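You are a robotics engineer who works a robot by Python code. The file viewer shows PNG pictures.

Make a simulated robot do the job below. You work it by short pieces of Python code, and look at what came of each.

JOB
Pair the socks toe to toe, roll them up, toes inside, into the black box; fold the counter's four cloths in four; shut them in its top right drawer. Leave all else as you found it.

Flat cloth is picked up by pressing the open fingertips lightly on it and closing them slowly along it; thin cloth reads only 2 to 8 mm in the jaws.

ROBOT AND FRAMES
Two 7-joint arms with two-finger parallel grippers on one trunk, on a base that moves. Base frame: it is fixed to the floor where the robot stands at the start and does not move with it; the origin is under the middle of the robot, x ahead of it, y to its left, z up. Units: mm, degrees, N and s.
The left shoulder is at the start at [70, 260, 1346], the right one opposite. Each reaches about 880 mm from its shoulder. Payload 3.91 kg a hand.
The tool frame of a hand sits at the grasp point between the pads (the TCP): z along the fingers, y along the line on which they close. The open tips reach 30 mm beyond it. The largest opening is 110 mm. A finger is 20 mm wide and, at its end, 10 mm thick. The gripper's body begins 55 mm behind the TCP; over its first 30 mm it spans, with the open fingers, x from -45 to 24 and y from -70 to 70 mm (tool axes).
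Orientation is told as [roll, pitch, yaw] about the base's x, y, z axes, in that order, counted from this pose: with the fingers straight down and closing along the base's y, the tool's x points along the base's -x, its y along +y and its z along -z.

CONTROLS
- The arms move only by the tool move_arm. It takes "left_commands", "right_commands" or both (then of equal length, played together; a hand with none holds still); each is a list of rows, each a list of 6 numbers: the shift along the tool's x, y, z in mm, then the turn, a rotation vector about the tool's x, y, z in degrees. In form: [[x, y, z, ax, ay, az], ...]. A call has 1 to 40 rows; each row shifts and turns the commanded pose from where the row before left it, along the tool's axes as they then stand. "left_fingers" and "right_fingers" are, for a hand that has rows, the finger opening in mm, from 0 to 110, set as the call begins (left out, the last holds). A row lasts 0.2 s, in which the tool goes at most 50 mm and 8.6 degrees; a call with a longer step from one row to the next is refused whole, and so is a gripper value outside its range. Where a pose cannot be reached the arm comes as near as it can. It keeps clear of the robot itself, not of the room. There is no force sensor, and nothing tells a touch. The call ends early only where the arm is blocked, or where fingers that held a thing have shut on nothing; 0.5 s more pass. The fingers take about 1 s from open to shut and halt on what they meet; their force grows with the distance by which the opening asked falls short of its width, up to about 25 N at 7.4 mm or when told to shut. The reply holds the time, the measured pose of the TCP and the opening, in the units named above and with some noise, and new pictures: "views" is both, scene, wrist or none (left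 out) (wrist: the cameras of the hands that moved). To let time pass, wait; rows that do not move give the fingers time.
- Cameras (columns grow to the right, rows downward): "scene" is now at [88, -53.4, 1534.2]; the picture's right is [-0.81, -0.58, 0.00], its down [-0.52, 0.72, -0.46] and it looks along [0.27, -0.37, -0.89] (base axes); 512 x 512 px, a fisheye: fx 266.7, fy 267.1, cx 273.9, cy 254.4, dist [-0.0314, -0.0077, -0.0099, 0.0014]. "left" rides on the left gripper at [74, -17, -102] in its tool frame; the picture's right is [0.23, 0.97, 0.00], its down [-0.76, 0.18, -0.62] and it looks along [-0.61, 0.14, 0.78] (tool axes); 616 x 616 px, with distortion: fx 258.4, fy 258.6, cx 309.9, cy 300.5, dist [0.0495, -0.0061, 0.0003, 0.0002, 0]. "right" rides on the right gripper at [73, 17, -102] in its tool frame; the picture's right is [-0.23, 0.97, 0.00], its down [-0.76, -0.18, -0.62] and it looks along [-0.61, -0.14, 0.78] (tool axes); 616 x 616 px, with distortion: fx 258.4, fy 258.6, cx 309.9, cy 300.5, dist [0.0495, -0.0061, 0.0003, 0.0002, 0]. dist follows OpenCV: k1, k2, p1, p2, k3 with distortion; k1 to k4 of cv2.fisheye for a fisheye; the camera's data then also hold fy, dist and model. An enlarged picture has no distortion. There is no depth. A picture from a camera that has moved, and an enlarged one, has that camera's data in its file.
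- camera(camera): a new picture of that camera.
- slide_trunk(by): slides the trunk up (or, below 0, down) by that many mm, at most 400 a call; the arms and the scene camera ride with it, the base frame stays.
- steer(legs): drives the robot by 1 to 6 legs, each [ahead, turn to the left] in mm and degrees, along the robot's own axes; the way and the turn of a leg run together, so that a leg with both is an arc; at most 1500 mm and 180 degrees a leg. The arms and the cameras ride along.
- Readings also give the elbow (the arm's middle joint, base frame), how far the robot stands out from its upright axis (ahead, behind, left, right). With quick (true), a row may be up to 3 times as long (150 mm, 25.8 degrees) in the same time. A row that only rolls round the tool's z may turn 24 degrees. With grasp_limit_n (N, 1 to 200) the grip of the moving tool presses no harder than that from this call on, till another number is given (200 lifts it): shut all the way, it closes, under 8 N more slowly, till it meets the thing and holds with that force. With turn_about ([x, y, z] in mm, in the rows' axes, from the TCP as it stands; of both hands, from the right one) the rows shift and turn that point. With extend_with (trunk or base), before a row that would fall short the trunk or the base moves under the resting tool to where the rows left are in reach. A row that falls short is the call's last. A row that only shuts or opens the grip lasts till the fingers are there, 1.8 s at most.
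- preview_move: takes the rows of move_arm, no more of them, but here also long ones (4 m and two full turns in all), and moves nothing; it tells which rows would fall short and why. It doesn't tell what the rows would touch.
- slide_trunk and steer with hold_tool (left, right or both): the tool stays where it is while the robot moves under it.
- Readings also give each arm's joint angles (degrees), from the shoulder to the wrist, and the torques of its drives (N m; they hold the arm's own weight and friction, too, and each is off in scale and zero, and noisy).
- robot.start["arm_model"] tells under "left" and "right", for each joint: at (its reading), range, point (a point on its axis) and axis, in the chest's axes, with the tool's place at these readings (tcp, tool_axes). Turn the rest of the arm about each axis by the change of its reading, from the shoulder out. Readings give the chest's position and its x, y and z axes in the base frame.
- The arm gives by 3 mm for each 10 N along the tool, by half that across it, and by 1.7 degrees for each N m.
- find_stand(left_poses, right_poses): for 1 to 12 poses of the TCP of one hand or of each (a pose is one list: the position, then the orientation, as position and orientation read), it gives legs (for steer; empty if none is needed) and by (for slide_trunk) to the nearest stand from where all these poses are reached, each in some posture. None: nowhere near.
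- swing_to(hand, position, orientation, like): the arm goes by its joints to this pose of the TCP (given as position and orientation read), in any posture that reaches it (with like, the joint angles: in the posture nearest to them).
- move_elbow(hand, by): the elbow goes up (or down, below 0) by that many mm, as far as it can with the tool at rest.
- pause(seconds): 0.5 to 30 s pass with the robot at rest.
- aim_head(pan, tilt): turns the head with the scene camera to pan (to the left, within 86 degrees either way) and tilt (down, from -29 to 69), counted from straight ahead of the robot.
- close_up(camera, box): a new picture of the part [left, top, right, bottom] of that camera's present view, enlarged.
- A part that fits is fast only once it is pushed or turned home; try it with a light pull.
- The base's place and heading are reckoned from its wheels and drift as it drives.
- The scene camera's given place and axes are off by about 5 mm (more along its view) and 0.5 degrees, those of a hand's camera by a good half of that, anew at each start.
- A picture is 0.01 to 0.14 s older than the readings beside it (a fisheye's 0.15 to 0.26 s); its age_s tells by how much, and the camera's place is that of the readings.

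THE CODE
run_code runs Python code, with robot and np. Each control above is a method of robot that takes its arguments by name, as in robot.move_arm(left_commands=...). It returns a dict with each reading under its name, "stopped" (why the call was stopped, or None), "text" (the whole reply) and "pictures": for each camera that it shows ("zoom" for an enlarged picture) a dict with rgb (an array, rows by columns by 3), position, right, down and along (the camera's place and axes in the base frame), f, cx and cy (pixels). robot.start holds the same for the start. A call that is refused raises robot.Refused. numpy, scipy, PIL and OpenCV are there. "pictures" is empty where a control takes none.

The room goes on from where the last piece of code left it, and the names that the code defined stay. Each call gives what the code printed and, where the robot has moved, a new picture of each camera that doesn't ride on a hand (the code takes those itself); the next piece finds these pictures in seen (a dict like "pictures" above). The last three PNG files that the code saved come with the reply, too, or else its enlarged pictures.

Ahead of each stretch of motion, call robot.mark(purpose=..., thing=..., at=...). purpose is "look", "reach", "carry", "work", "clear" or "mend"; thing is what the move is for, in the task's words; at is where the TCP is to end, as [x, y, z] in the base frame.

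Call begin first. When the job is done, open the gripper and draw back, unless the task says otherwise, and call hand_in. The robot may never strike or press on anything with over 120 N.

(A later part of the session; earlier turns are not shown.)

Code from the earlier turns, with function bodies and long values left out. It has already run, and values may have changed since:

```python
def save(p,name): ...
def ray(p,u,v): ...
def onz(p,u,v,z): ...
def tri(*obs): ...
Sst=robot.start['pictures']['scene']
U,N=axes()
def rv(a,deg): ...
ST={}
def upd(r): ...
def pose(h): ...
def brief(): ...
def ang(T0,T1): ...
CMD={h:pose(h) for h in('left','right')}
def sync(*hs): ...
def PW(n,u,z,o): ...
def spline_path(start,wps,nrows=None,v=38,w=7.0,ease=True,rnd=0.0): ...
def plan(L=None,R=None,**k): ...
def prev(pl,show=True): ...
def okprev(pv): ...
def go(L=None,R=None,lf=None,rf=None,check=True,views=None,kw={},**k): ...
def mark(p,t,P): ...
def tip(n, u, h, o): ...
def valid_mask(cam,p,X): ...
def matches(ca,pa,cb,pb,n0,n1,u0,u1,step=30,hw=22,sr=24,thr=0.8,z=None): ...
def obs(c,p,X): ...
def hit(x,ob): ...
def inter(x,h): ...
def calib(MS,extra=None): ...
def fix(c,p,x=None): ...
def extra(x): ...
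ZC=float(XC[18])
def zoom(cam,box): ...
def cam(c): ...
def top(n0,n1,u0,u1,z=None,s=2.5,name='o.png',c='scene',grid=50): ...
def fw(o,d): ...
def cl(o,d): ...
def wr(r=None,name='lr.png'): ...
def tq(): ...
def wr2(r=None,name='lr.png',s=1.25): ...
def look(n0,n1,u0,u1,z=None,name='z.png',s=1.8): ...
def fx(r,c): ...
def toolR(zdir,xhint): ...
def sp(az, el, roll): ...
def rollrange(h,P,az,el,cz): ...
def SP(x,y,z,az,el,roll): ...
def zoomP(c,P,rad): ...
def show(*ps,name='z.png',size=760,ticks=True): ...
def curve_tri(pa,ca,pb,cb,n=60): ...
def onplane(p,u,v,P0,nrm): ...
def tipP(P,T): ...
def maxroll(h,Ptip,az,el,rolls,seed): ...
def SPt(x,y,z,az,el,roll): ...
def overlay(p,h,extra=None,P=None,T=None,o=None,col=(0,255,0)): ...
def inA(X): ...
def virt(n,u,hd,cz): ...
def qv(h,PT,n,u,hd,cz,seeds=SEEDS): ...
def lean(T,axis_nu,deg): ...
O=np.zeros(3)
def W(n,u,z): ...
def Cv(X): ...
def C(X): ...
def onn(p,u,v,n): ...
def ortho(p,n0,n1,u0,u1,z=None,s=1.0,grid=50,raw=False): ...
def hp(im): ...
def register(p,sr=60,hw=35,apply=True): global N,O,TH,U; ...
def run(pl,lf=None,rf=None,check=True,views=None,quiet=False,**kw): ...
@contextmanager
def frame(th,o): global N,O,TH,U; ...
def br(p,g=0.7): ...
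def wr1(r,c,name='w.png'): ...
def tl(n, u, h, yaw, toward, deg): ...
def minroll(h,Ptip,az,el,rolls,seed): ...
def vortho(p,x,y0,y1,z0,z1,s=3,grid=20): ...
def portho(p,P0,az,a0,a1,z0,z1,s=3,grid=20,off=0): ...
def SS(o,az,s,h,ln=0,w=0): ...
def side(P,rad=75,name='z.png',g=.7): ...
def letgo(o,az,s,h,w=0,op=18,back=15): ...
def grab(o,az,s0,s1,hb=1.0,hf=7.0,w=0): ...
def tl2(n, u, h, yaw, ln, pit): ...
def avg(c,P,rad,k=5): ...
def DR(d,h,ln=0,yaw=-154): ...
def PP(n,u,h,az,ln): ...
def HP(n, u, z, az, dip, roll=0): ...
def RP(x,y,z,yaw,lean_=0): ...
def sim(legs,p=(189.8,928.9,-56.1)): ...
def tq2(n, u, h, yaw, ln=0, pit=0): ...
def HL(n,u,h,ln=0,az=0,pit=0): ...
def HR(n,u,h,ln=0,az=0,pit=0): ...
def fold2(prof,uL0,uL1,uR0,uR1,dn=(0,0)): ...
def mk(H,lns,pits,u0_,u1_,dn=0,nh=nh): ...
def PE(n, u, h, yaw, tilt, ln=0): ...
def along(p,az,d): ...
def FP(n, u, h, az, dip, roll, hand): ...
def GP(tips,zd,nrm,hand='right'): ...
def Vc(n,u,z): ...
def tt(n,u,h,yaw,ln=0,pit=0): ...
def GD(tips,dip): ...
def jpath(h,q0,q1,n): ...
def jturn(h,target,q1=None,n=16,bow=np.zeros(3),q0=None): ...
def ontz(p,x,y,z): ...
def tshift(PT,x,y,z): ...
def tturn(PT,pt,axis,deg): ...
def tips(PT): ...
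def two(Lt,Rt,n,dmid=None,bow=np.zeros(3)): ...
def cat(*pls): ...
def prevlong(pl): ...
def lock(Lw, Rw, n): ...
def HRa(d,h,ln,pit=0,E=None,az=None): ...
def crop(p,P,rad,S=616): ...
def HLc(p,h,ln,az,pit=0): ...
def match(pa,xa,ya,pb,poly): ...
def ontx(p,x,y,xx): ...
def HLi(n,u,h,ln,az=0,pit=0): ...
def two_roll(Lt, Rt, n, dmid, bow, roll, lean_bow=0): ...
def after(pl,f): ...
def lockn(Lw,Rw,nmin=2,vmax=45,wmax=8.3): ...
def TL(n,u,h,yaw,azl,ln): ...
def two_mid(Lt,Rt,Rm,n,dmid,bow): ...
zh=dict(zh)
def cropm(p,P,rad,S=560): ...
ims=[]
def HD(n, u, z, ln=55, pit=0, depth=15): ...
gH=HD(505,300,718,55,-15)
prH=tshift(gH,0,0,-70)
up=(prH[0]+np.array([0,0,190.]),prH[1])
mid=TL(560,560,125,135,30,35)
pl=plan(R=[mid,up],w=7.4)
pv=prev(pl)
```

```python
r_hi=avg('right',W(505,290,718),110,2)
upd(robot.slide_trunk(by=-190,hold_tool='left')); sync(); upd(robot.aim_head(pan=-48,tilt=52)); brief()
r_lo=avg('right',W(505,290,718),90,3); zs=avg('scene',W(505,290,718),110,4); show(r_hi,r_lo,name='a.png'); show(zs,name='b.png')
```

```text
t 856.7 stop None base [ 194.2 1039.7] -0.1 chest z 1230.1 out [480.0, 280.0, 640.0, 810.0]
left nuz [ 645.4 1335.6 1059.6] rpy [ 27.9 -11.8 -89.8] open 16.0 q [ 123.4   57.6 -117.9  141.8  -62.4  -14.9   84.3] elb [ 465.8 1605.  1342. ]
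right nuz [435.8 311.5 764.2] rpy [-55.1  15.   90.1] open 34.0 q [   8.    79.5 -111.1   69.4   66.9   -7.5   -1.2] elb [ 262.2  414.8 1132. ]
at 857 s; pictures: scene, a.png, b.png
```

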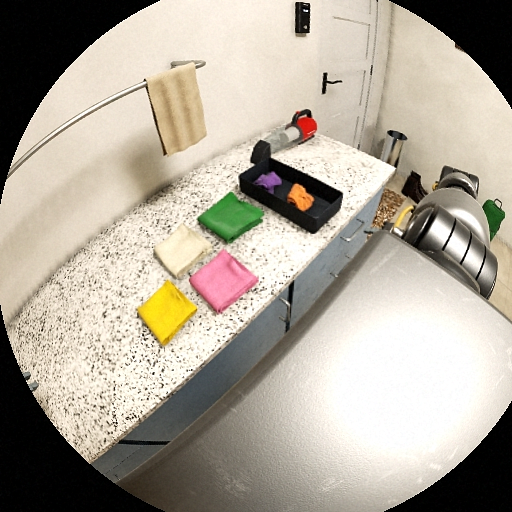

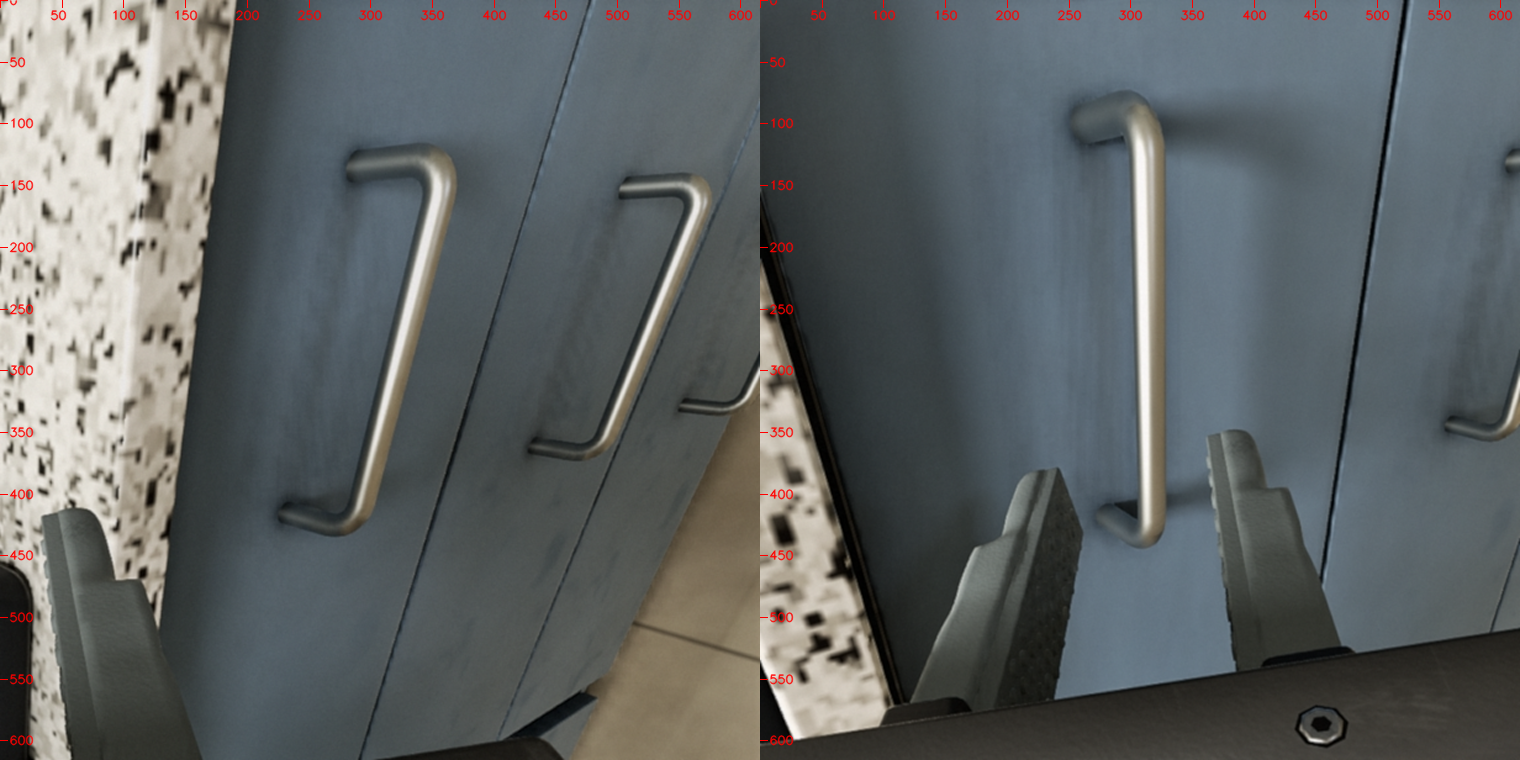

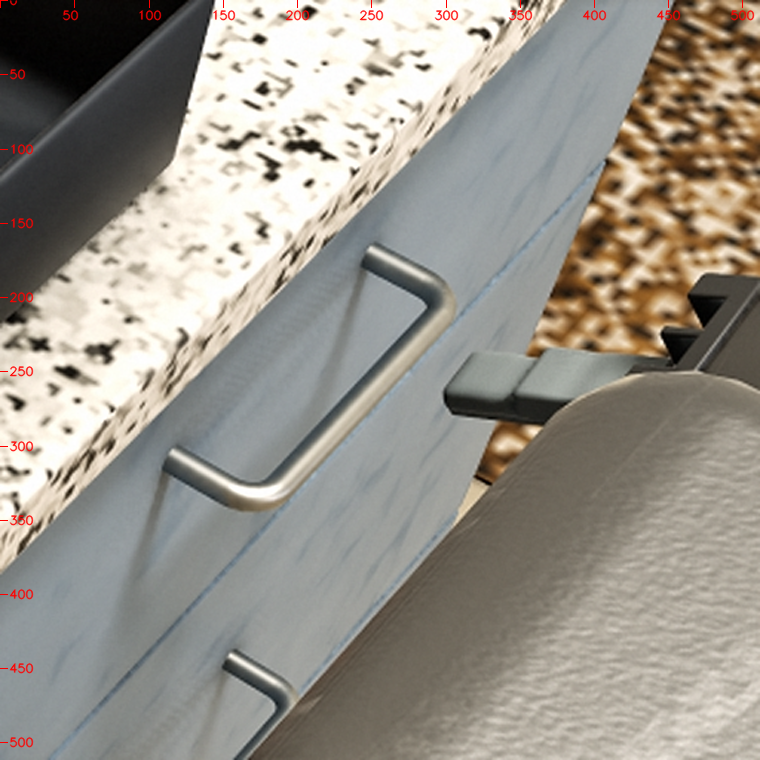

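```python
for a,b,c_ in [((286,134),(262,100),(248,171)),((231,415),(278,420),(114,308))]:
    X,e=tri((r_hi,*a),(r_lo,*b)); print('root',C(X),e); X,e=tri((r_hi,*a),(r_lo,*b),(zs,*c_)); print('   3',C(X),e)
for x,y in [(313,150),(315,280),(317,400)]:
    X,e=match(r_lo,x,y,r_hi,[(358,150),(325,280),(290,415)]); print('bar',C(X),e)
X,e=match(r_lo,490,200,r_hi,[(478,0),(420,200),(292,615)]); print('lower gap',C(X),e)
X,e=match(r_lo,40,400,r_hi,[(192,0),(165,250),(135,480),(120,615)]); print('under top',C(X),e)
```

```text
root [541.3 223.6 713.3] [0.9, 0.9]
   3 [540.7 223.6 714. ] [0.8, 1.0, 0.3]
root [538.2 350.8 716.7] [1.3, 1.3]
   3 [540.8 351.9 714.8] [1.6, 1.5, 0.8]
bar [506.1 241.7 714. ] 0.1
bar [506.5 283.1 713.8] 0.1
bar [507.5 332.3 713.1] 0.0
lower gap [534.4 259.1 586.4] 0.3
under top [513.8 310.4 814.8] 0.6
at 857 s; pictures: none, as the robot has not moved
```

```python
gH=HD(506,305,714,55,-15)
go(R=[tshift(gH,0,0,-30),gH],v=22)
go(R=gH,rf=0,nrows=1,kw=dict(grasp_limit_n=200))
print(ST['right_joint torques'] if 'right_joint torques' in ST else [k for k in ST if 'right' in k])
mark('work','top right drawer, open it',HD(150,305,714,45,-15))
go(R=HD(481,305,714,55,-15),nrows=4)
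r=cam('right'); zs=avg('scene',W(505,290,718),110,2); show(zs,r,name='a.png')
```

```text
right tips [ 518.8  302.7 -135.4] err [ 0.5 -0.1 -0.4] 0.1 open 34.0 q [  12   72 -107   58   57   -5    3]
  right tips [ 519.7  302.8 -134.5] err [ 1.3 -0.   0.5] 0.6 open 14.0 q [  12   72 -107   58   57   -5    3]
[0.55, 19.9, -0.36, -2.15, 0.7, -0.24, -0.51]
  right tips [ 494.4  302.9 -134.5] err [1.1 0.1 0.5] 1.0 open 13.6 q [   8   72 -107   58   61   -5    4]
at 860 s; pictures: scene, a.png
```

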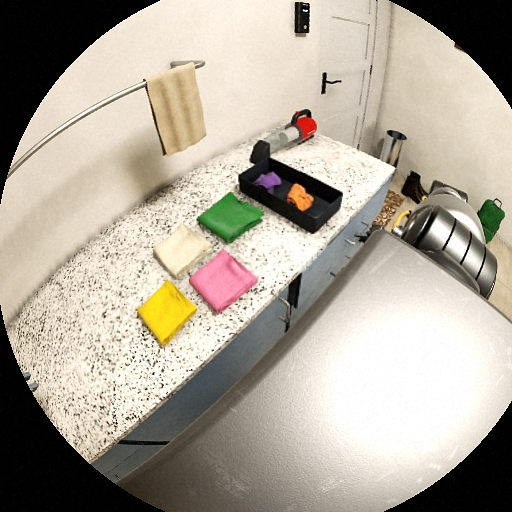

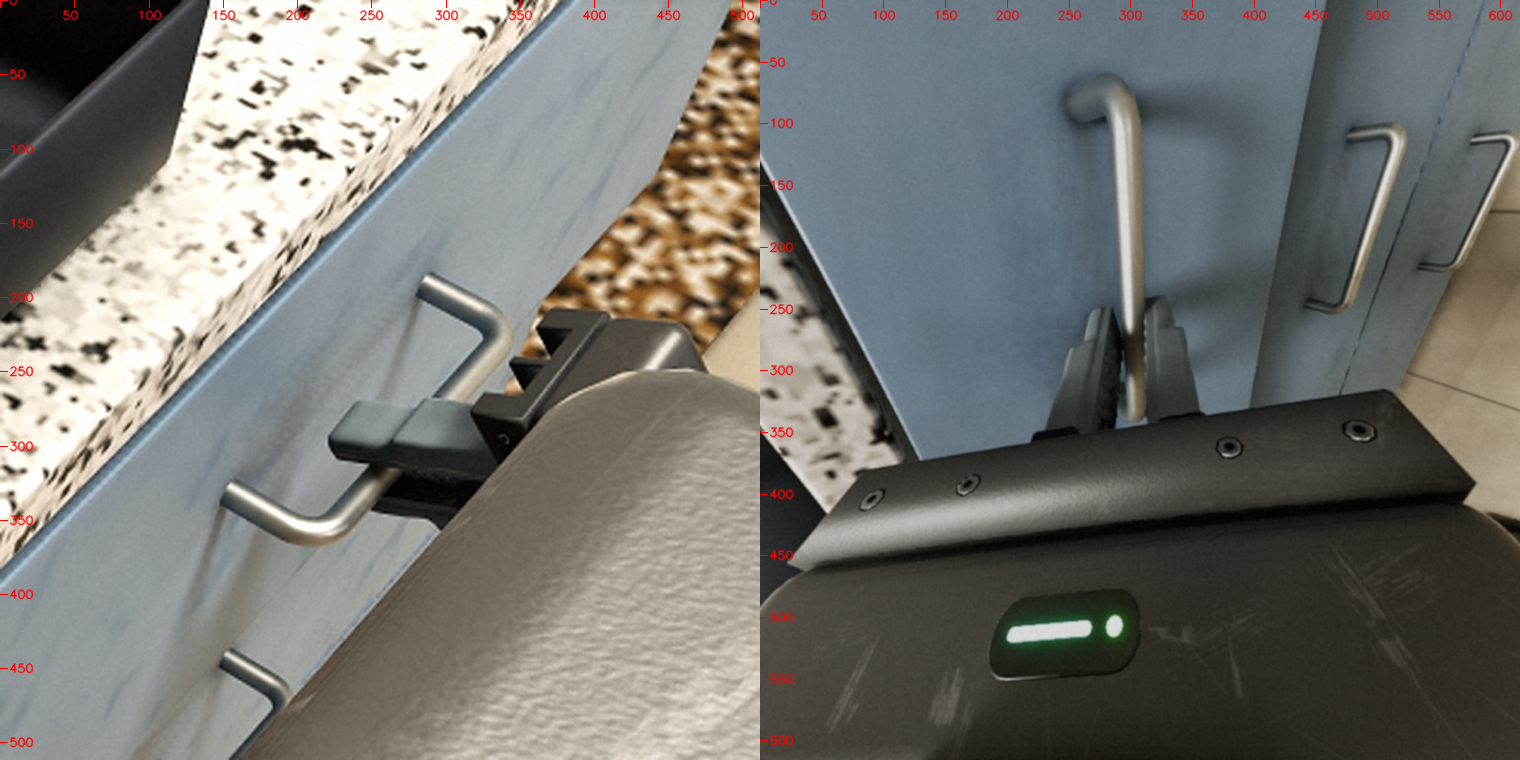

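```python
def HD2(n,u,z,ln=55,pit=15,depth=15):
    T=HR(n,u,0,ln,0,0)[1]; T=T@rv([0,1,0],pit); return tipP(W(n,u,z)+depth*T[:,2],T)
print(Cv(HD2(0,0,0)[1][:,2]*100),Cv(HD2(0,0,0)[1][:,1]*100),Cv(CMD['right'][1][:,2]*100),ang(HD2(0,0,0,55,9)[1],CMD['right'][1]))
pl=plan(R=[HD2(400,305,714,55,10),HD2(246,305,714,53,14)],v=26)
p2=after(pl,lambda:plan(R=[HD2(130,305,714,44,22)],nrows=6)); prev(cat(pl,p2))
run(pl); print(ST['right_joint torques'])
r=cam('right'); s=cam('scene'); show(s,r,name='a.png')
```

```text
[ 79.1 -25.9 -55.4] [-57.4   0.  -81.9] [ 81.9 -14.8 -55.4] 12.281039612695302
17 rows: every row is in reach
  right tips [ 258.5  302.6 -134.5] err [0.7 0.9 0.9] 0.7 open 9.6 q [-38  61 -79  44  80  -5  17]
[-8.4, 15.47, -1.28, -2.48, 0.54, -0.98, 0.05]
at 863 s; pictures: scene, a.png
```

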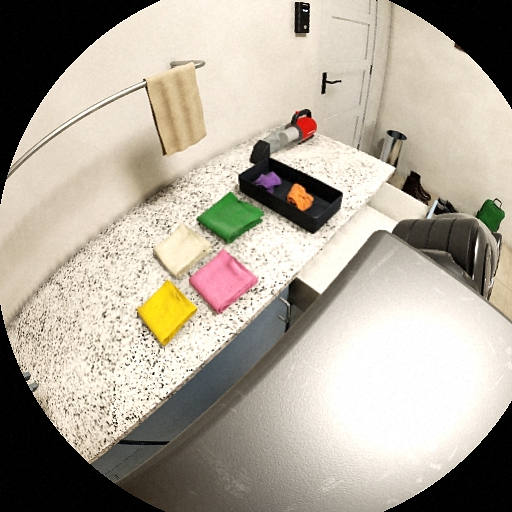

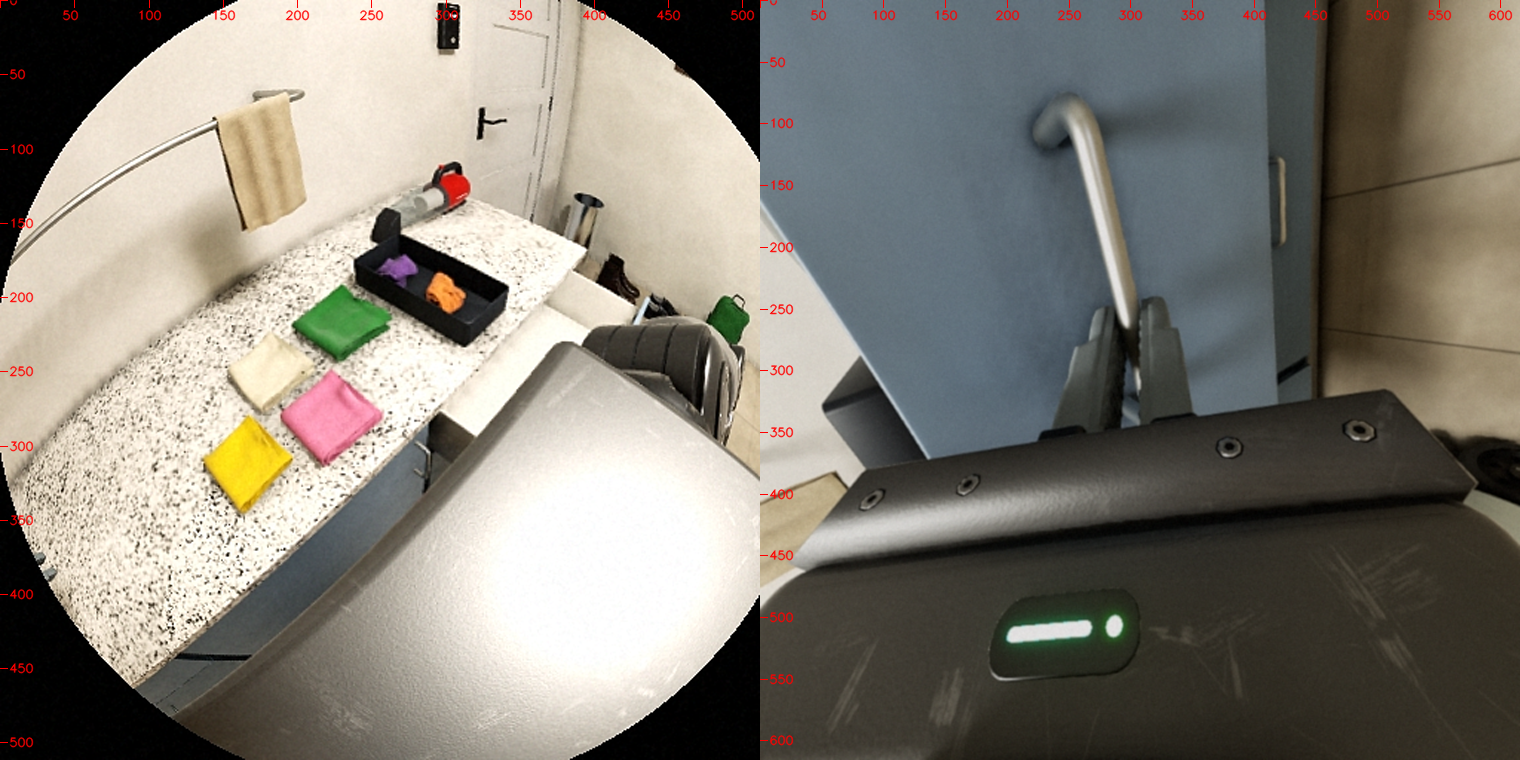

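```python
zi=avg('scene',W(450,290,750),300,4); show(zi,name='a.png',size=1000)
```

```text
at 863 s; pictures: a.png
```

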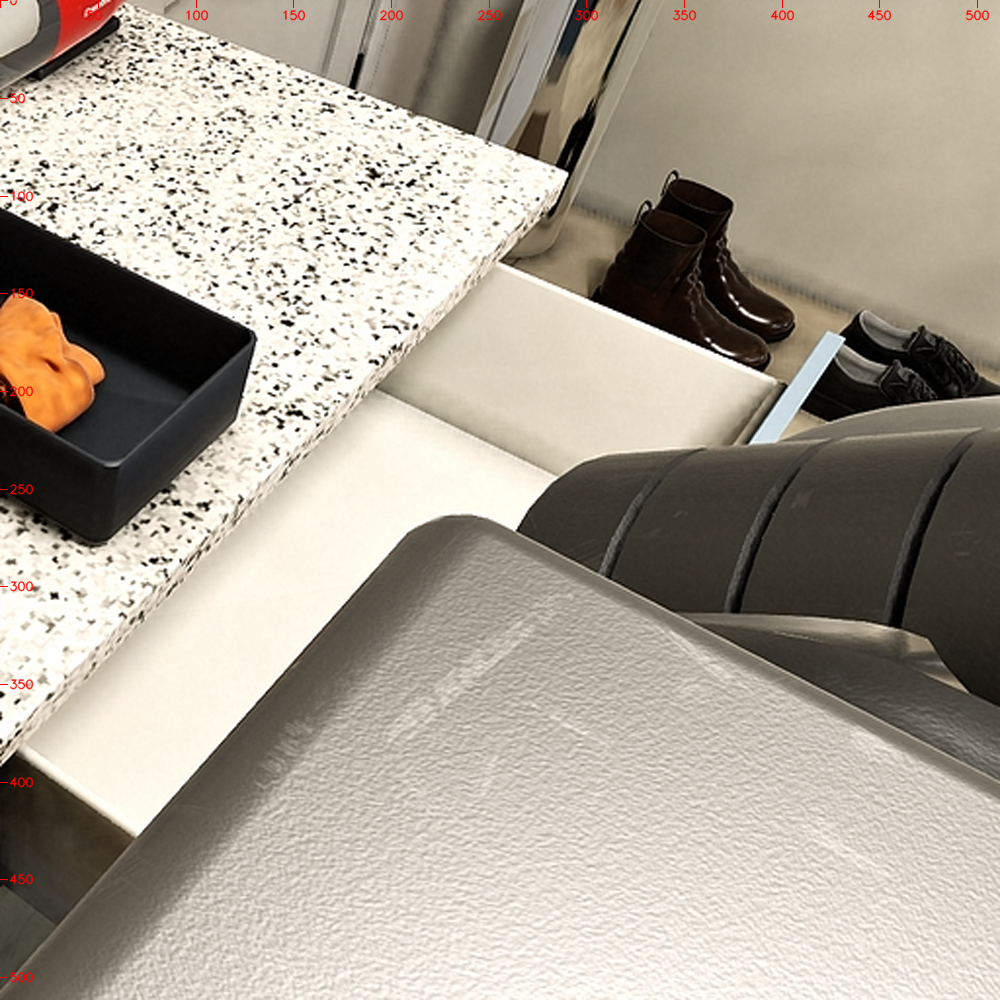

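```python
for z_ in (760,770,780,790,800):
    a=C(onz(zi,330,165,z_)); b=C(onz(zi,40,405,z_)); print(z_,a,b,(a[1]+b[1])/2)
def onu(p,x,y,u_):
    o,d=ray(p,x,y); return C(o+d*(u_-(o-O)@U)/(d@U))
print('panel corner',onn(zi,432,173,281),onn(zi,422,170,299))
for u_ in (-40,-20,0): print(u_,'floor',onu(zi,240,222,u_),'wall top',onu(zi,330,167,u_), onu(zi,398,196,u_))
```

```text
760 [412.6 -39.3 760. ] [495.4 616.  760. ] 288.35796304153564
770 [411.1 -24.  770. ] [492.6 621.5 770. ] 298.7513091657508
780 [409.5  -8.7 780. ] [489.8 627.  780. ] 309.14465528996595
790 [408.    6.6 790. ] [487.  632.4 790. ] 319.5380014141812
800 [406.4  21.9 800. ] [484.2 637.9 800. ] 329.9313475383963
panel corner [ 281.  -301.4  653.4] [ 299.  -132.2  753.8]
-40 floor [500.4 -40.  582.9] wall top [411.2 -40.  756.4] [306.2 -40.  756.7]
-20 floor [496.7 -20.  599.4] wall top [409.2 -20.  769.5] [306.3 -20.  769.8]
0 floor [492.9   0.  615.9] wall top [407.2  -0.  782.6] [306.4   0.  782.9]
at 863 s; pictures: none, as the robot has not moved
```

```python
go(R=HD2(185,305,714,49,18),nrows=4); print(ST['right_joint torques'])
P,T=pose('right'); e=Cv(P-CMD['right'][0])
if abs(e[0])<2.5 and ST['right_opening']>8:
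    go(R=HD2(132,305,714,45,22),nrows=4); print(ST['right_joint torques'])
r=cam('right'); s=cam('scene'); show(s,r,name='a.png'); brief()
```

```text
right tips [ 196.4  301.8 -135. ] err [0.6 1.2 1.1] 0.5 open 9.6 q [-44  59 -78  43  80  -9  16]
[-10.11, 12.65, -1.74, -2.71, 0.12, -0.92, 0.16]
  right tips [ 142.2  301.  -135.3] err [0.2 1.4 1.3] 0.7 open 9.6 q [-49  56 -77  41  80 -11  15]
[-11.56, 11.69, -1.65, -2.58, 0.21, -1.22, 0.05]
t 865.0 stop None base [ 194.2 1039.7] -0.1 chest z 1230.3 out [480.0, 300.0, 640.0, 780.0]
left nuz [ 645.4 1336.3 1059.3] rpy [ 27.9 -11.8 -89.7] open 16.0 q [ 123.4   57.6 -118.   141.8  -62.4  -14.9   84.3] elb [ 465.8 1605.  1342. ]
right nuz [122.4 312.  725.1] rpy [-47.3  15.   74.6] open 9.6 q [-48.7  55.9 -76.7  40.8  79.8 -11.4  14.6] elb [  86.9  486.1 1068. ]
at 865 s; pictures: scene, a.png
```

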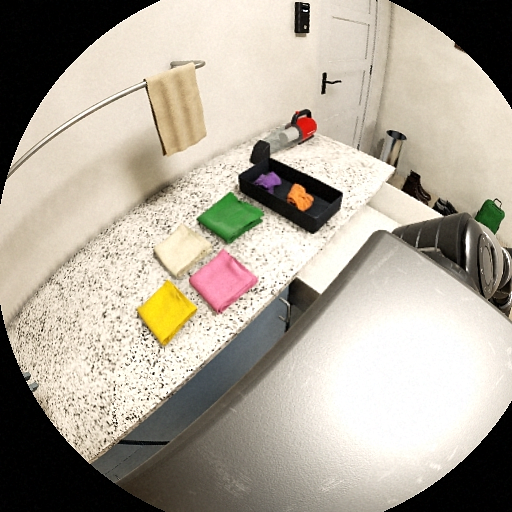

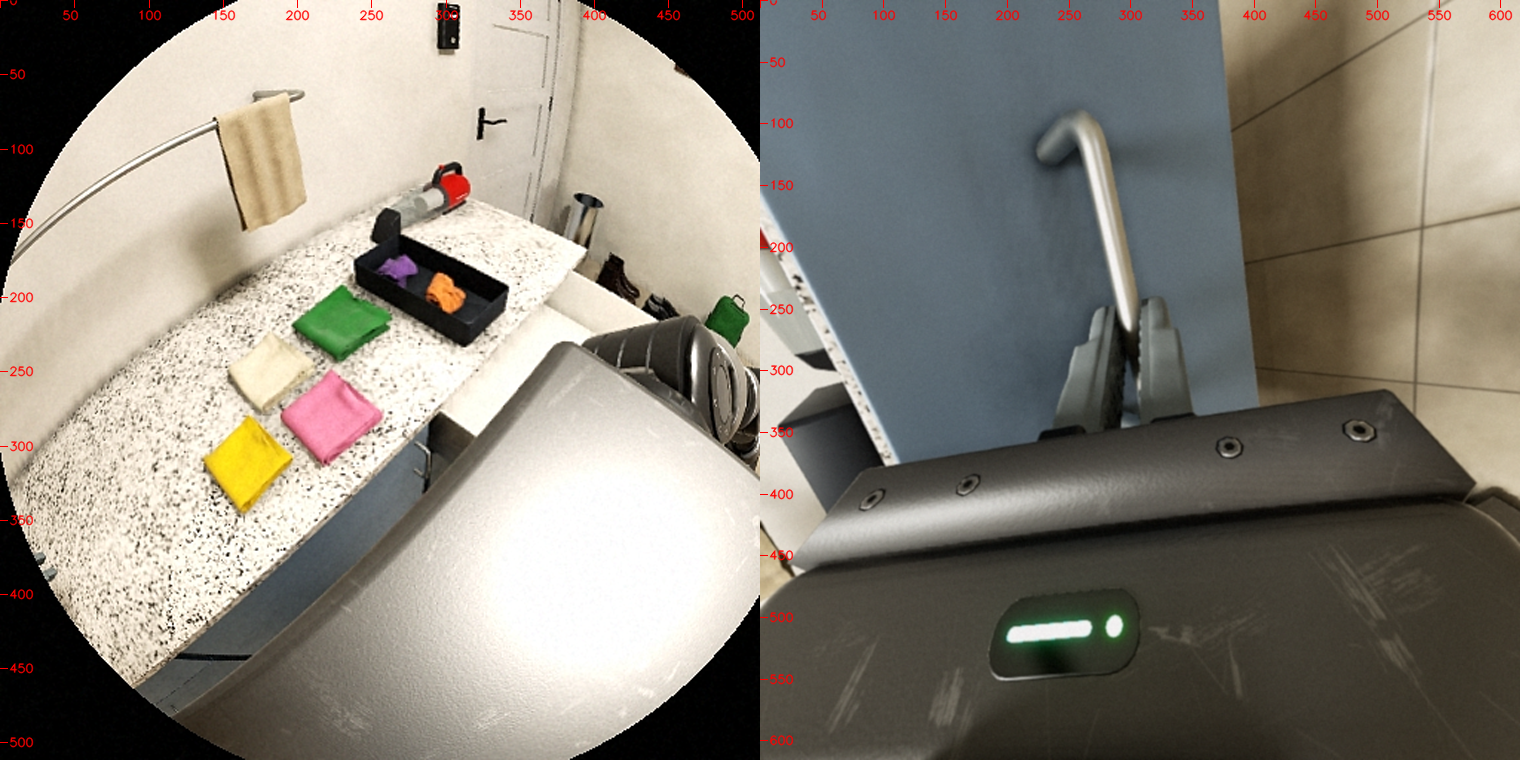

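```python
mark('clear','top right drawer, handle',W(115,330,860))
go(R=CMD['right'],nrows=1,rf=34)
w1=tshift(CMD['right'],0,0,-32); T1=CMD['right'][1]
w2=tipP(W(112,335,800),T1); w3=TL(130,380,20,95,-25,35); w4=TL(300,450,70,140,-50,15)
pl=plan(R=[w1,w2,w3,w4],v=34,w=7.4); pv=prev(pl)
for P,T in pl['right'][::2]: print((C(P+30*T[:,2])).round(),(C(P+T@[85,17,-102])).round())
if okprev(pv):
    mark('reach','yellow cloth',W(685,1020,ZC+10)); run(pl,rf=50)
    r=cam('right'); s=cam('scene'); show(s,r,name='a.png'); brief()
```

```text
right tips [ 141.3  299.7 -136.7] err [-0.6  0.2 -0.1] 0.3 open 33.6 q [-49  56 -76  41  79 -12  15]
15 rows: right hand would fall short: row 4, 5, 6, 7, 8, 9, 10, 11, 12, 13, 15 (row 4: joint 1, 5 at its end (1 is at the shoulder); short by 29.0 mm and 0.0 degrees; another posture of the arm reaches the last pose; with extend_with the robot looks for a place from which the rows are in reach)
[127. 308. 719.] [  6. 278. 816.]
[116. 323. 762.] [ -5. 294. 859.]
[116. 345. 813.] [  3. 310. 917.]
[130. 380. 861.] [ 48. 328. 985.]
[182. 402. 875.] [ 133.  345. 1014.]
[229. 422. 889.] [ 212.  367. 1036.]
[268. 437. 901.] [ 277.  389. 1051.]
[300. 450. 911.] [ 330.  411. 1061.]
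at 866 s; pictures: scene
```

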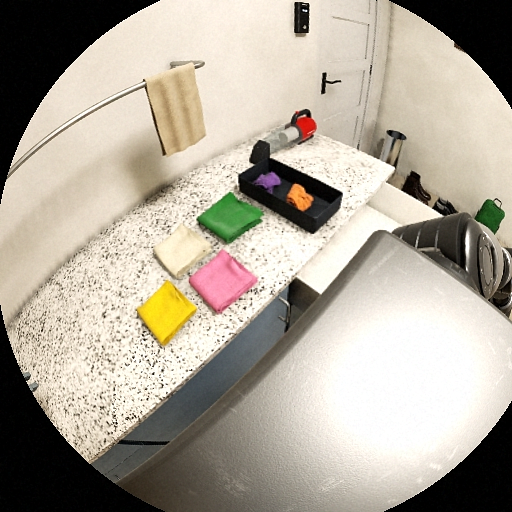

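```python
w1=tshift(CMD['right'],0,0,-28)
opts={'a':[w1,TL(118,290,-70,85,-40,45),TL(125,280,10,100,-60,45),TL(300,420,70,140,-70,25)],
      'b':[w1,TL(120,300,-80,80,-35,35),TL(125,290,10,90,-60,30),TL(300,420,70,140,-70,20)],
      'c':[w1,TL(120,270,-80,80,-45,45),TL(125,240,10,100,-75,45),TL(300,400,70,140,-80,30)],
      'd':[w1,TL(120,290,-90,80,-30,35),TL(125,270,10,80,-70,20),TL(300,420,70,140,-80,20)]}
for k,w in opts.items():
    pl=plan(R=w,v=34,w=7.4); pv=prev(pl,False); print(k,len(pl['right']),okprev(pv),pv['text'][:150])
    mx=0
    for P,T in pl['right']:
        pts=[C(P+T@np.array(x,float)) for x in [(0,-27,30),(0,27,30),(24,-70,-55),(-45,-70,-55),(24,70,-55),(-45,70,-55),(100,17,-102)]]
        for p in pts:
            if p[2]<822 and p[0]<200: mx=max(mx,p[0])
    print('  nearest to the panel (167):',mx)
```

```text
a 15 False right hand would fall short: row 5, 6, 7, 8, 9, 10, 11, 12, 13, 14 (row 5: joint 1, 5 at its end (1 is at the shoulder); short by 5.0 mm and 1.0 degre
  nearest to the panel (167): 146.67406208559507
b 15 True every row is in reach
  nearest to the panel (167): 146.8395448123449
c 17 True every row is in reach
  nearest to the panel (167): 147.1305215284054
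d 17 True every row is in reach
  nearest to the panel (167): 148.2587116619373
at 866 s; pictures: scene
```

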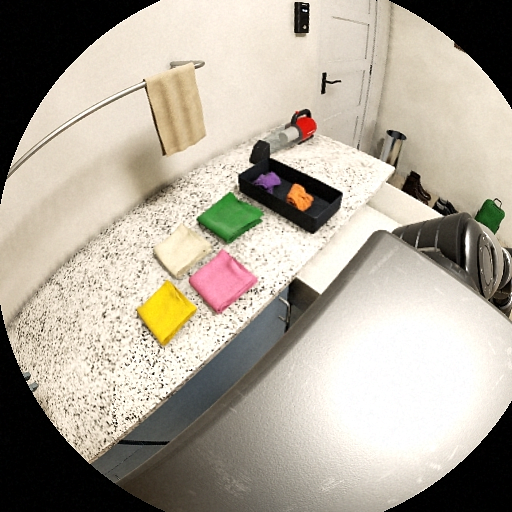

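```python
mark('reach','yellow cloth',W(685,1020,ZC+10))
go(R=opts['b'],v=34,w=7.4)
r=cam('right'); r_a=r; s=cam('scene'); show(r,name='a.png',size=1000); brief()
```

```text
right tips [300.4 420.   70.3] err [0.5 0.  0.3] 0.2 open 33.6 q [-47 128 -82 138  50 -30 -57]
t 869.3 stop None base [ 194.2 1039.7] -0.1 chest z 1232.4 out [480.0, 280.0, 640.0, 650.0]
left nuz [ 645.7 1336.  1059.3] rpy [ 27.9 -11.8 -89.8] open 16.0 q [ 123.1   57.6 -118.2  141.8  -62.2  -15.4   84.1] elb [ 466.5 1604.2 1344. ]
right nuz [297.  429.6 939.2] rpy [ 10.4  17.1 141.7] open 33.6 q [-46.8 127.5 -81.8 138.2  50.1 -29.6 -57.1] elb [ 413.3  461.6 1370. ]
at 869 s; pictures: scene, a.png
```

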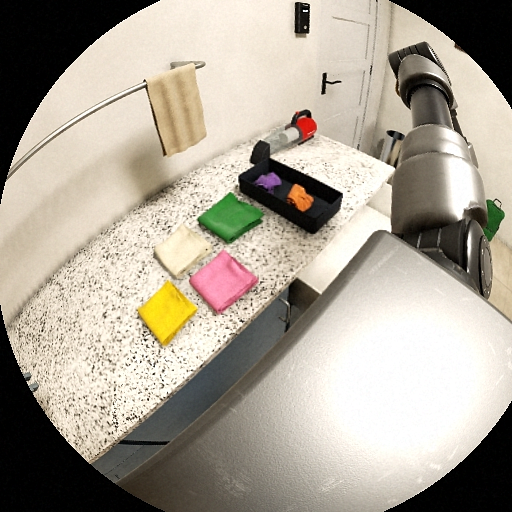

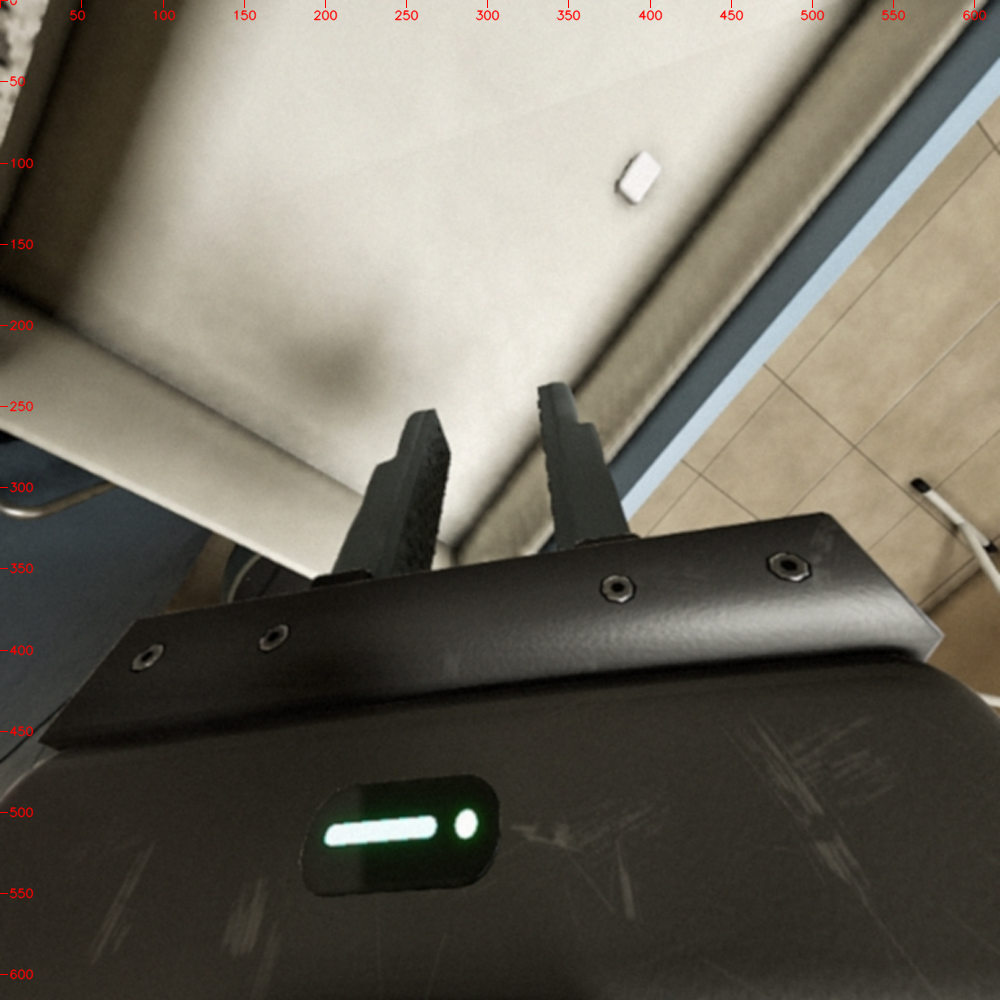

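```python
for z_ in (580,590,600,610):
    print(z_,'block',C(onz(r,393,110,z_+10)),'left junction',C(onz(r,100,228,z_)),C(onz(r,210,299,z_)),'front junction',C(onz(r,500,50,z_)),C(onz(r,380,210,z_)),'corner',C(onz(r,280,338,z_)))
for z_ in (750,760,770): print(z_,'left top',C(onz(r,10,267,z_)),C(onz(r,150,335,z_)),'front top',C(onz(r,520,86,z_)),C(onz(r,400,243,z_)))
for z_ in (800,812): print(z_,'panel',C(onz(r,530,127,z_)),C(onz(r,536,136,z_)))
zb=zoom('right',[340,55,450,165]); zt=zoom('right',[150,0,550,400]); show(zb,zt,name='a.png')
```

```text
580 block [266.2 187.2 590. ] left junction [543.4 604.1 580. ] [344.5 616.2 580. ] front junction [184.   31.8 580. ] [183.3 303.8 580. ] corner [189.5 613.1 580. ]
590 block [267.5 191.8 600. ] left junction [538.8 599.9 590. ] [344.1 611.7 590. ] front junction [187.   39.6 590. ] [186.2 305.9 590. ] corner [192.3 608.7 590. ]
600 block [268.7 196.5 610. ] left junction [534.2 595.7 600. ] [343.7 607.3 600. ] front junction [189.9  47.3 600. ] [189.2 308.  600. ] corner [195.2 604.3 600. ]
610 block [270.  201.1 620. ] left junction [529.7 591.5 610. ] [343.2 602.9 610. ] front junction [192.8  55.1 610. ] [192.2 310.1 610. ] corner [198. 600. 610.]
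750 left top [517.7 620.4 750. ] [372.6 620.9 750. ] front top [194.5 168.9 750. ] [188.4 353.1 750. ]
760 left top [511.4 613.4 760. ] [371.  613.9 760. ] front top [198.7 176.5 760. ] [192.9 354.7 760. ]
770 left top [505.2 606.3 770. ] [369.5 606.8 770. ] front top [203.  184.1 770. ] [197.3 356.4 770. ]
800 panel [183.5 219.4 800. ] [173.  220.2 800. ]
812 panel [190.1 228.  812. ] [180.1 228.8 812. ]
at 869 s; pictures: a.png
```

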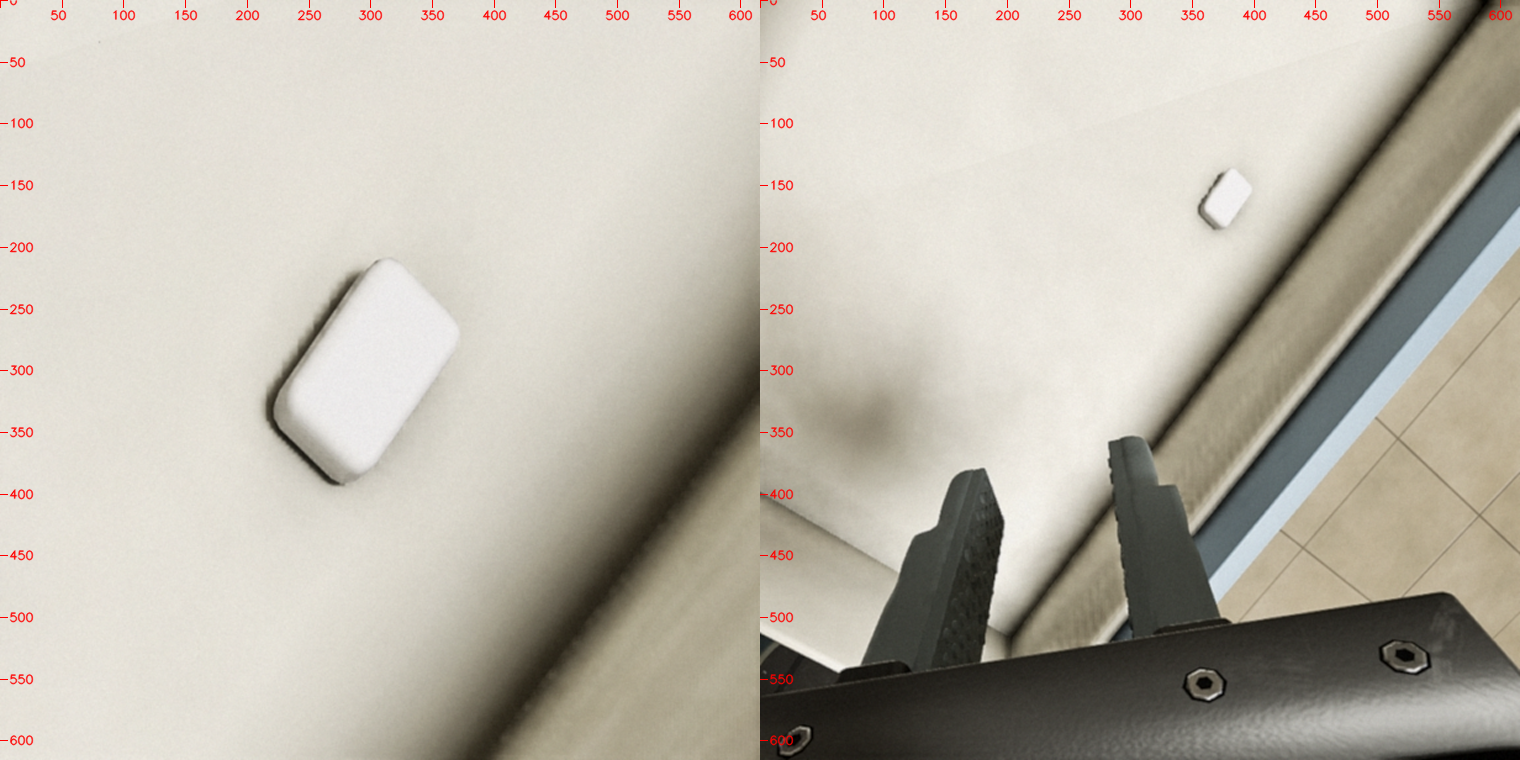

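```python
ZF=597
zz=top(540,920,520,1080,z=ZC+12,s=2.0)
zy=avg('scene',W(685,970,ZC+10),100,4); show(zy,name='a.png')
```

```text
at 869 s; pictures: o.png, a.png
```

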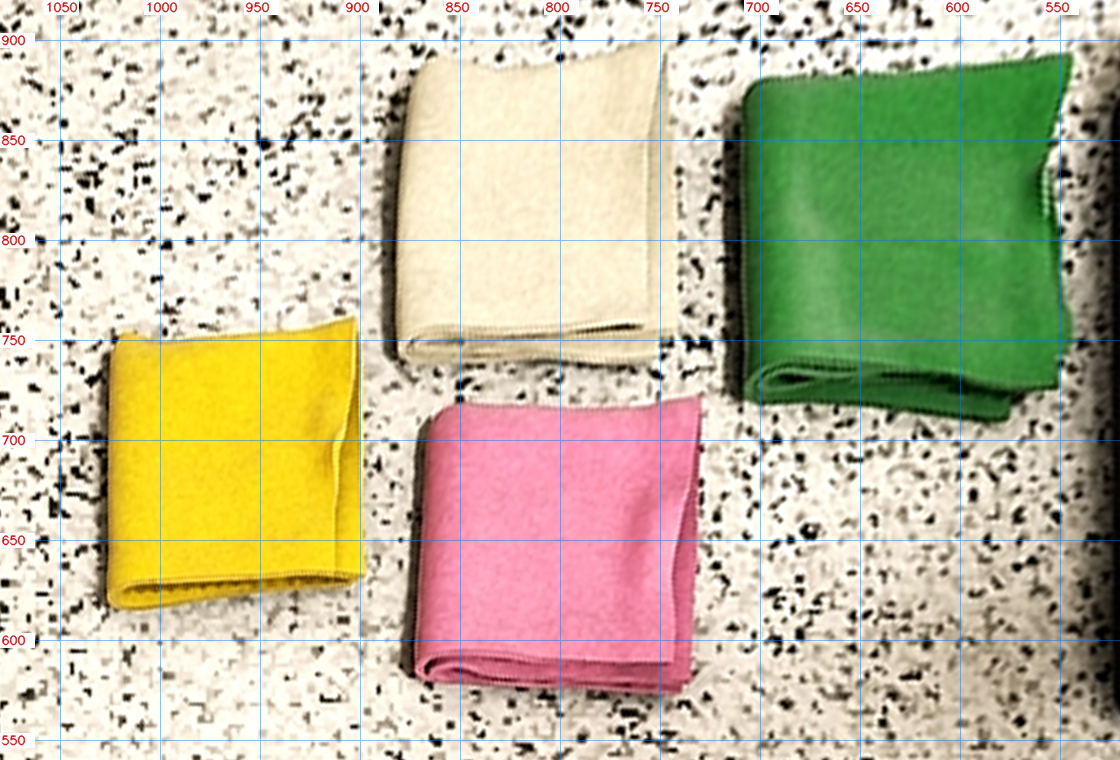

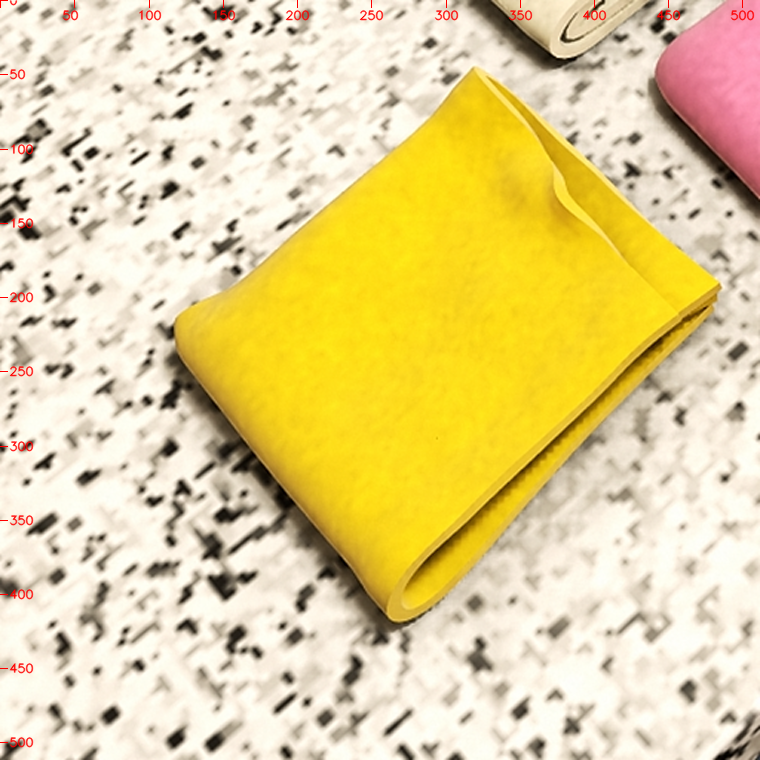

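```python
HF=ZF-ZC
def lay_wps(nc,uf,Lh):
    # Lh: length hanging below the tips
    return [HR(nc,uf-0.85*Lh,HF+Lh+25,-35,90),HR(nc,uf-0.75*Lh,HF+Lh-12,-35,90),HR(nc,uf-0.42*Lh,HF+0.62*Lh,-30,90),HR(nc,uf-0.12*Lh,HF+0.28*Lh,-20,90),HR(nc,uf,HF+8,-10,90)]
E=(686,1026); AZ=90
ap=[TL(480,680,110,170,-60,5),HR(660,960,80,-3,90),HRa(18,30,-8),HRa(18,4,-8)]
pl=plan(R=ap,w=7.4); pv=prev(pl)
cy=[HRa(36,4,-8),HRa(50,60,-20),HR(660,930,150,-25,90),HR(500,680,150,-25,90),HR(410,400,90,-32,90),HR(405,200,-40,-35,90)]+lay_wps(408,262,100)
p2=after(pl,lambda:plan(R=cy,nrows=24,ease=False))
idx=lambda p,n:[p[i] for i in np.unique(np.linspace(0,len(p)-1,n).round().astype(int))]
prev({'right':idx(pl['right'],16)+p2['right']})
Q,mg=qv('right',ap+cy,194,1040,0,1232); print(mg.round())
```

```text
23 rows: right hand would fall short: row 3, 4, 5, 6, 7, 8, 9, 10, 11, 12, 22, 23 (row 3: joint 4 at its end (1 is at the shoulder); short by 19.0 mm and 2.0 degrees; another posture of the arm reaches the last pose; with extend_with the robot looks for a place from which the rows are in reach)
40 rows: right hand would fall short: row 3, 4, 5, 6, 7, 8, 9, 10, 11, 12, 13, 14, 15, 16, 17, 18, 19, 20, 21, 22, 23, 24, 25, 26, 27, 28, 29 (row 3: joint 4 at its end (1 is at the shoulder); short by 47.0 mm and 5.0 degrees; another posture of the arm reaches the last pose; with extend_with the robot looks for a place from which the rows are in reach)
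[-1. 13. 10.  9. 10.  6.  7. -1.  8. 51. 57. 60. 59. 58. 46.]
at 869 s; pictures: scene
```

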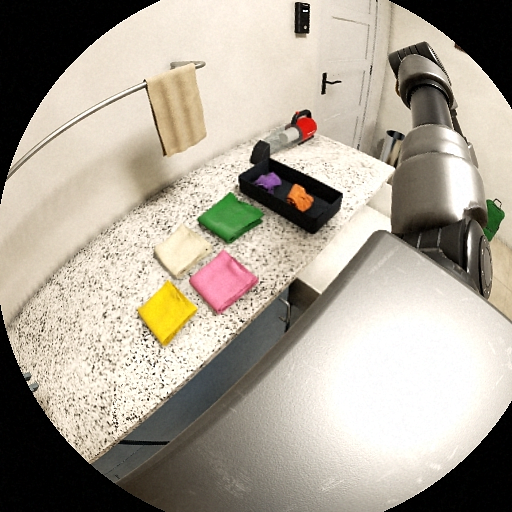

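```python
ap=[TL(480,400,120,160,-60,12),TL(640,600,125,175,-60,6),HR(690,900,90,-4,90),HRa(18,30,-8),HRa(18,4,-8)]
pl=plan(R=ap,w=7.4); pv=prev(pl)
cy=[HRa(36,4,-8),HRa(52,60,-18),HR(690,900,150,-20,90),HR(660,640,185,-22,90),HR(540,400,185,-28,90),HR(420,250,60,-33,90)]+lay_wps(408,262,100)
p2=after(pl,lambda:plan(R=cy,nrows=26,ease=False))
prev({'right':idx(pl['right'],14)+p2['right']})
Q,mg=qv('right',ap+cy,194,1040,0,1232); print(mg.round()); print(Q.round().astype(int))
```

```text
28 rows: right hand would fall short: row 19, 20, 21, 22, 23, 24, 25, 26, 27, 28 (row 19: joint 1, 2 at its end (1 is at the shoulder); short by 33.0 mm and 1.0 degrees; another posture of the arm reaches the last pose; with extend_with the robot looks for a place from which the rows are in reach)
40 rows: right hand would fall short: row 10, 11, 12, 13, 14, 15, 16, 17, 18, 19, 20, 21, 22 (row 10: joint 1, 2 at its end (1 is at the shoulder); short by 68.0 mm and 2.0 degrees; another posture of the arm reaches the last pose; with extend_with the robot looks for a place from which the rows are in reach)
[24.  0. 11. 10.  9. 10.  7.  7.  0. -1. 38. 57. 60. 59. 58. 46.]
[[   9  117  -41  120  -50   -2  -48]
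 [ 111   61 -113  117  -84    1  -31]
 [ 103   15 -112  104  -73    8   -3]
 [  95   -4 -114   86  -74    7    0]
 [  91   -4 -114   84  -75    4   -2]
 [  92   -2 -114   87  -74    3   -2]
 [ 102   -8 -120   87  -77   14    1]
 [ 115    1 -121   99  -77   21    0]
 [ 124   37 -130  117  -84    9  -20]
 [   8   53   19  125   26 -115  136]
 [   5  109  -54  105  -44  -25  -81]
 [  10   83  -68   69  -27  -24 -101]
 [  12   78  -72   65  -24  -24 -101]
 [  12   77  -72   66  -25  -22 -100]
 [  14   73  -74   60  -26  -10 -101]
 [  18   69  -79   48  -27    7 -103]]
at 869 s; pictures: scene
```

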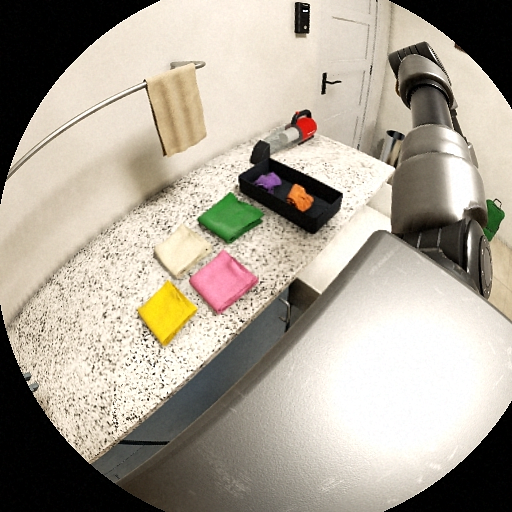

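```python
lays=[lay_wps(408,222,100)[i] for i in (0,1,4)]+[lay_wps(408,455,125)[i] for i in (0,4)]+[lay_wps(268,352,105)[i] for i in (0,4)]+[lay_wps(268,506,105)[i] for i in (0,4)]
for cz in (1270,1290,1310):
    Q,mg=qv('right',ap+cy[:6],194,1040,0,cz); print(cz,mg.round()); Q2,mg=qv('right',lays,194,1040,0,cz); print('   ',mg.round(),Q2[:,3].round())
print(Q.round().astype(int)); print(Q2.round().astype(int))
```

```text
1270 [25.  3. 11.  9.  9.  9.  6.  7.  0. -1. 41.]
    [46. 38. -1. 41. 56. 54. 57. 31. 47.] [ 48.  40.  21. 101.  83.  90.  72. 113.  97.]
1290 [26.  4. 11.  9.  8.  9.  5.  6.  0. -1. 42.]
    [40. 29. -1. 45. 57. 55. 59. 34. 52.] [ 42.  31.   2.  97.  79.  86.  67. 110.  92.]
1310 [28.  5. 11.  8.  8.  8.  5.  6.  0. -1. 43.]
    [32.  9. -1. 48. 59. 56. 59. 38. 57.] [ 34.  11.   6.  94.  74.  82.  61. 106.  87.]
[[   6  107  -44  116  -47  -11  -51]
 [  94   62 -107  113  -79   -9  -34]
 [  92   15 -111   99  -73   -2   -7]
 [  83   -5 -112   77  -76   -3   -7]
 [  79   -5 -111   73  -76   -6  -10]
 [  79   -2 -111   76  -76   -7  -10]
 [  90   -9 -119   78  -79    4   -3]
 [ 104    1 -122   96  -78   12    0]
 [ 111   38 -126  115  -84   -1  -18]
 [  -2   47   18  121   29 -115  138]
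 [   6   99  -58   98  -41  -30  -85]]
[[ 17  35  77  34  17 -34  83]
 [ 17  42  68  11  11 -21  98]
 [ 14  43  65   6   0 -39 109]
 [  8  77 -66  94 -36 -51 -84]
 [  9  62 -72  74 -25 -24 -93]
 [-10  80 -76  82  -2 -37 -93]
 [ -6  66 -78  61  -4  -5 -96]
 [ -9  76 -78 106  -1 -64 -93]
 [ -8  64 -76  87  -3 -33 -95]]
at 869 s; pictures: none, as the robot has not moved
```

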